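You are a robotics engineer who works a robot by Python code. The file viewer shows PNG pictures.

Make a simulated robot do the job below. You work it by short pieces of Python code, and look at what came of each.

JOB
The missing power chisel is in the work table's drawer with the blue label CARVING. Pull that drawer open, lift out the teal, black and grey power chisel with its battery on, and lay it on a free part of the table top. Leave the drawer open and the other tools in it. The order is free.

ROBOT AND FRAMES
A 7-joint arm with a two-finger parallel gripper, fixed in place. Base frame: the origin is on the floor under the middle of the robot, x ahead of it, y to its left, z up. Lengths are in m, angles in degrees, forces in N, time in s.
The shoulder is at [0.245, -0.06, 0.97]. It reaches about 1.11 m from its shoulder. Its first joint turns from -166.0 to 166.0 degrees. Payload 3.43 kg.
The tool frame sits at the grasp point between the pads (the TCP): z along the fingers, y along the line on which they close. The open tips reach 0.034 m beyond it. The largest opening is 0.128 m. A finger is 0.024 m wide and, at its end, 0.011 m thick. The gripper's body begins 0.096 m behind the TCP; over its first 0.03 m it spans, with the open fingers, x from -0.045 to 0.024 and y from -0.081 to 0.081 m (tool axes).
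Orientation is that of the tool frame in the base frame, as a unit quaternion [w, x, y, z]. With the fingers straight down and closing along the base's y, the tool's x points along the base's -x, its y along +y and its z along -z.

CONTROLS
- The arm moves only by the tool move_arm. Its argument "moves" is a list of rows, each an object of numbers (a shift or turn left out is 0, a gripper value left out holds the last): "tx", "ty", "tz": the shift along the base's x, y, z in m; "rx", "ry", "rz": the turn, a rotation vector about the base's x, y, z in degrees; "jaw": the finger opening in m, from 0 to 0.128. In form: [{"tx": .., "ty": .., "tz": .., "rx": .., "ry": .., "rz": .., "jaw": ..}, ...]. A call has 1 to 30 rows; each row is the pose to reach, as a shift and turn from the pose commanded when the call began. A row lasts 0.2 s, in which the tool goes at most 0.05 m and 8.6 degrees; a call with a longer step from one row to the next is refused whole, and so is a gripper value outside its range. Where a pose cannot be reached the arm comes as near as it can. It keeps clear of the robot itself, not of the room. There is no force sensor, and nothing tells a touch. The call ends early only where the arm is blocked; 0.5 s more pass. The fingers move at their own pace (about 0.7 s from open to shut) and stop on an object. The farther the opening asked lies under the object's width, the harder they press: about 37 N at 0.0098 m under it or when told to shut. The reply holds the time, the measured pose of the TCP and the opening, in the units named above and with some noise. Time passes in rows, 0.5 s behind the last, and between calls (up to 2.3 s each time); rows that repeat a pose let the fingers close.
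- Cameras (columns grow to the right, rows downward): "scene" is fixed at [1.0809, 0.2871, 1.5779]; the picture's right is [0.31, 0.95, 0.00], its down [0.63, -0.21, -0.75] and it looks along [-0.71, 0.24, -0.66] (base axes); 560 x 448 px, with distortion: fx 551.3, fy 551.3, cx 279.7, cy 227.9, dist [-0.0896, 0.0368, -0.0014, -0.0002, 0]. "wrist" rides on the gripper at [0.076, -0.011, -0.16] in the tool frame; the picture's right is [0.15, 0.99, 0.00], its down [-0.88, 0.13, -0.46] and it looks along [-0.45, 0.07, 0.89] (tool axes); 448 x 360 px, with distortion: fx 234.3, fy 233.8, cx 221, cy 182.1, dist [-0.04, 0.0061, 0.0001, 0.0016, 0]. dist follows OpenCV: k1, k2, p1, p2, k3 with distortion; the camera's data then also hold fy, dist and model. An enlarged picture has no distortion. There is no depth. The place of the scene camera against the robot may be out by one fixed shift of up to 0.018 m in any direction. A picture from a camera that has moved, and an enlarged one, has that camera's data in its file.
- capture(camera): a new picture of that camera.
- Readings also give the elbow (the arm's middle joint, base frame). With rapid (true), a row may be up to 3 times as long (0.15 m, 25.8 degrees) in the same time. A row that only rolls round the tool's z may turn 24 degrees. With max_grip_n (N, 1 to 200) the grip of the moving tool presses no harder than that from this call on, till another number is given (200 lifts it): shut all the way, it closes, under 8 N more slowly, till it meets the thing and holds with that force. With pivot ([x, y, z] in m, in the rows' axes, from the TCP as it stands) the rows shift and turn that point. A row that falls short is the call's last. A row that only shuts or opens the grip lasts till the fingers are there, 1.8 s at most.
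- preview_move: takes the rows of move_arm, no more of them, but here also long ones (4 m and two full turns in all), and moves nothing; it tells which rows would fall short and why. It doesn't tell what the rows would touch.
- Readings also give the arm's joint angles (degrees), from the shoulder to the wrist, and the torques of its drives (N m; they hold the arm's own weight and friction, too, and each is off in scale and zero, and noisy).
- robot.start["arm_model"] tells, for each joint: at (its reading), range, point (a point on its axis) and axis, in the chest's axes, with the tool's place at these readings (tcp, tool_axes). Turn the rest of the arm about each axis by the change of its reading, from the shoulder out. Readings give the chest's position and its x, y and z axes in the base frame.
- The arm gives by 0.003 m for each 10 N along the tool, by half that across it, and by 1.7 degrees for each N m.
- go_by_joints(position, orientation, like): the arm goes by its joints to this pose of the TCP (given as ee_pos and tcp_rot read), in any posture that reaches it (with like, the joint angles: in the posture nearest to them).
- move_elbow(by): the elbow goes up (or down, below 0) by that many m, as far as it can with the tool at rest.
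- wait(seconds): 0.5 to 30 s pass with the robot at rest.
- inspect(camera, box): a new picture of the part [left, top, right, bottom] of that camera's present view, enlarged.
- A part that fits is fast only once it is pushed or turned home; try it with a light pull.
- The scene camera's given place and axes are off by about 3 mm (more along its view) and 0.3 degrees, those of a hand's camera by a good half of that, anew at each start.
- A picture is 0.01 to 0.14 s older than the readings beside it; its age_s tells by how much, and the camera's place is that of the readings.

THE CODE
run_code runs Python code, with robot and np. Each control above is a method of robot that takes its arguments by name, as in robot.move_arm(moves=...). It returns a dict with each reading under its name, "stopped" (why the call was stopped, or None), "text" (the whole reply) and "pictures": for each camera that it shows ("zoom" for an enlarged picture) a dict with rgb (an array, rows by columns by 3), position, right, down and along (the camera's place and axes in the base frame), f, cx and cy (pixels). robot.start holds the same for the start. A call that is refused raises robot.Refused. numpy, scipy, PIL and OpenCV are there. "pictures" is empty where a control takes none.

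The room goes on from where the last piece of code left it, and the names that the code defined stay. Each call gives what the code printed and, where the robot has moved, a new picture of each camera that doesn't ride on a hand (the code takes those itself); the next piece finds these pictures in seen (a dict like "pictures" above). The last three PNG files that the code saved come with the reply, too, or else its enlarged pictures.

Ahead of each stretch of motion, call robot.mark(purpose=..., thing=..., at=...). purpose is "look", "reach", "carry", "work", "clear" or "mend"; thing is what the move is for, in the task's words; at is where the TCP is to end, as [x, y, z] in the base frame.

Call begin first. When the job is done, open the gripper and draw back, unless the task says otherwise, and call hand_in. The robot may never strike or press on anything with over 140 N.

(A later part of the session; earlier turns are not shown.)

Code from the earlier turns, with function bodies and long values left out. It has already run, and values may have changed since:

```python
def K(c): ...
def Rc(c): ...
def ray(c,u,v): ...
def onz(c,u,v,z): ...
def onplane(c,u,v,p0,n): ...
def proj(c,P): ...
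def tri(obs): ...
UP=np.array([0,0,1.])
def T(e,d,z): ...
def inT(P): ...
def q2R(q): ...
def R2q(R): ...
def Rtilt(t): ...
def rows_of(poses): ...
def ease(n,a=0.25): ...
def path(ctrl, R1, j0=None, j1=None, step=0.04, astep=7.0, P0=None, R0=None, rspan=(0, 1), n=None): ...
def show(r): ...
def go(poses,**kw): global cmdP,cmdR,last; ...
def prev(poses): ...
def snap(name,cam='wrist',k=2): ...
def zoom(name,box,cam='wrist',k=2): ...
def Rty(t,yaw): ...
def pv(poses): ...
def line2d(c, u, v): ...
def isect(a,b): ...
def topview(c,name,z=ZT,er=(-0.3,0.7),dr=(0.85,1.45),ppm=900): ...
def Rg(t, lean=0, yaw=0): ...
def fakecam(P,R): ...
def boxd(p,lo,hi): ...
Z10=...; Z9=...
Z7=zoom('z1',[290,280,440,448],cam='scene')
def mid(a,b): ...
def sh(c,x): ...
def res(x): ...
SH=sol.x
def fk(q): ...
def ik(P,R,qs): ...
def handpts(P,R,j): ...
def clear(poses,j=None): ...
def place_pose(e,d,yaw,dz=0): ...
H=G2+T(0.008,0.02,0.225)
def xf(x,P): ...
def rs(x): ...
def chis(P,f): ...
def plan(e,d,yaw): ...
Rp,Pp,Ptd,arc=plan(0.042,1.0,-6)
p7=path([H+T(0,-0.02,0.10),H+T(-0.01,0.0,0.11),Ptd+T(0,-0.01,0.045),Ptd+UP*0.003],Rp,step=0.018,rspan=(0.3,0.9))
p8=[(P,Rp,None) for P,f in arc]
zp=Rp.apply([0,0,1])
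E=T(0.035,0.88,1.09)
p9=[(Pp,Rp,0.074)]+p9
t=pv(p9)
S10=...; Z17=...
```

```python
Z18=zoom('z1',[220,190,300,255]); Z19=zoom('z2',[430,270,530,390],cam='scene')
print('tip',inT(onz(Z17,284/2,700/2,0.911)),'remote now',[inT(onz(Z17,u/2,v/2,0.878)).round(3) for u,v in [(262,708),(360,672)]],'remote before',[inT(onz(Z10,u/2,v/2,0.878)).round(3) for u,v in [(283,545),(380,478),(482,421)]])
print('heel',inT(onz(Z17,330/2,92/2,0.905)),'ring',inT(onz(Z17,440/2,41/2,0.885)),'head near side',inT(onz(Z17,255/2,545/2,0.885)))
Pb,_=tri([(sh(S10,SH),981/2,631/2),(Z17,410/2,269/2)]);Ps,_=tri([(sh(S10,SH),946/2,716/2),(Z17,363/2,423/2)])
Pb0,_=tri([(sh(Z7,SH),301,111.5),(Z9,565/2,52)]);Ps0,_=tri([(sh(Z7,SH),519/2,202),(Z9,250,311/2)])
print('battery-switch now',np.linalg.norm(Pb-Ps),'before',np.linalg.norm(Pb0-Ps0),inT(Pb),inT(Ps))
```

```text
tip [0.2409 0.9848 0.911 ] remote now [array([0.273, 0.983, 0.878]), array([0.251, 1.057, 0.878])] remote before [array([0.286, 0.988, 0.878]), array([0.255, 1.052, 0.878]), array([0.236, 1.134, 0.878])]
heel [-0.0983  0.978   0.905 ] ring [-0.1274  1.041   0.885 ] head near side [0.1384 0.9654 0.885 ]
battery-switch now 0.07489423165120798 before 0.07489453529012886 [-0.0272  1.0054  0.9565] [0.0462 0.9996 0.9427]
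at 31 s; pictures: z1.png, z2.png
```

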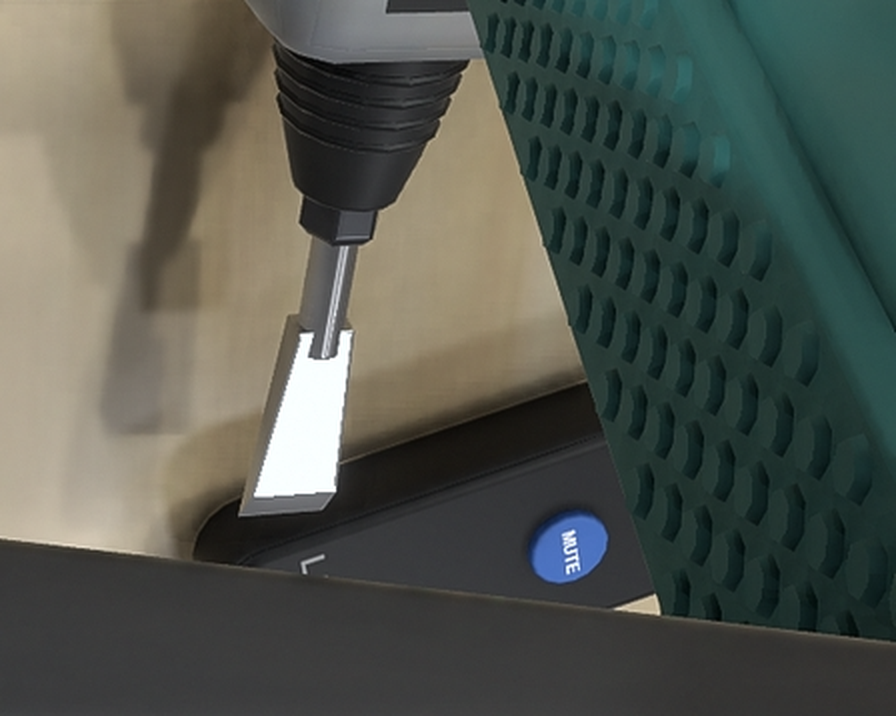

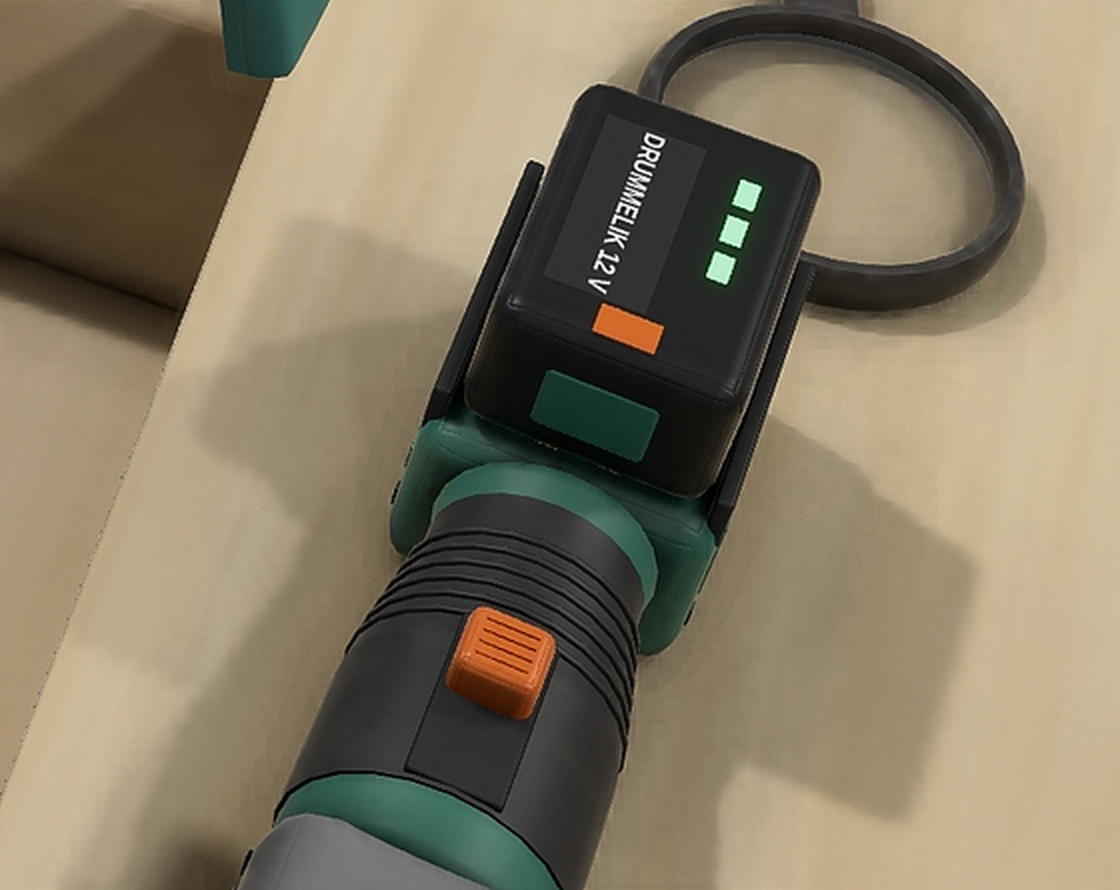

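Request:
hand_in()

```text
Handed in.
```

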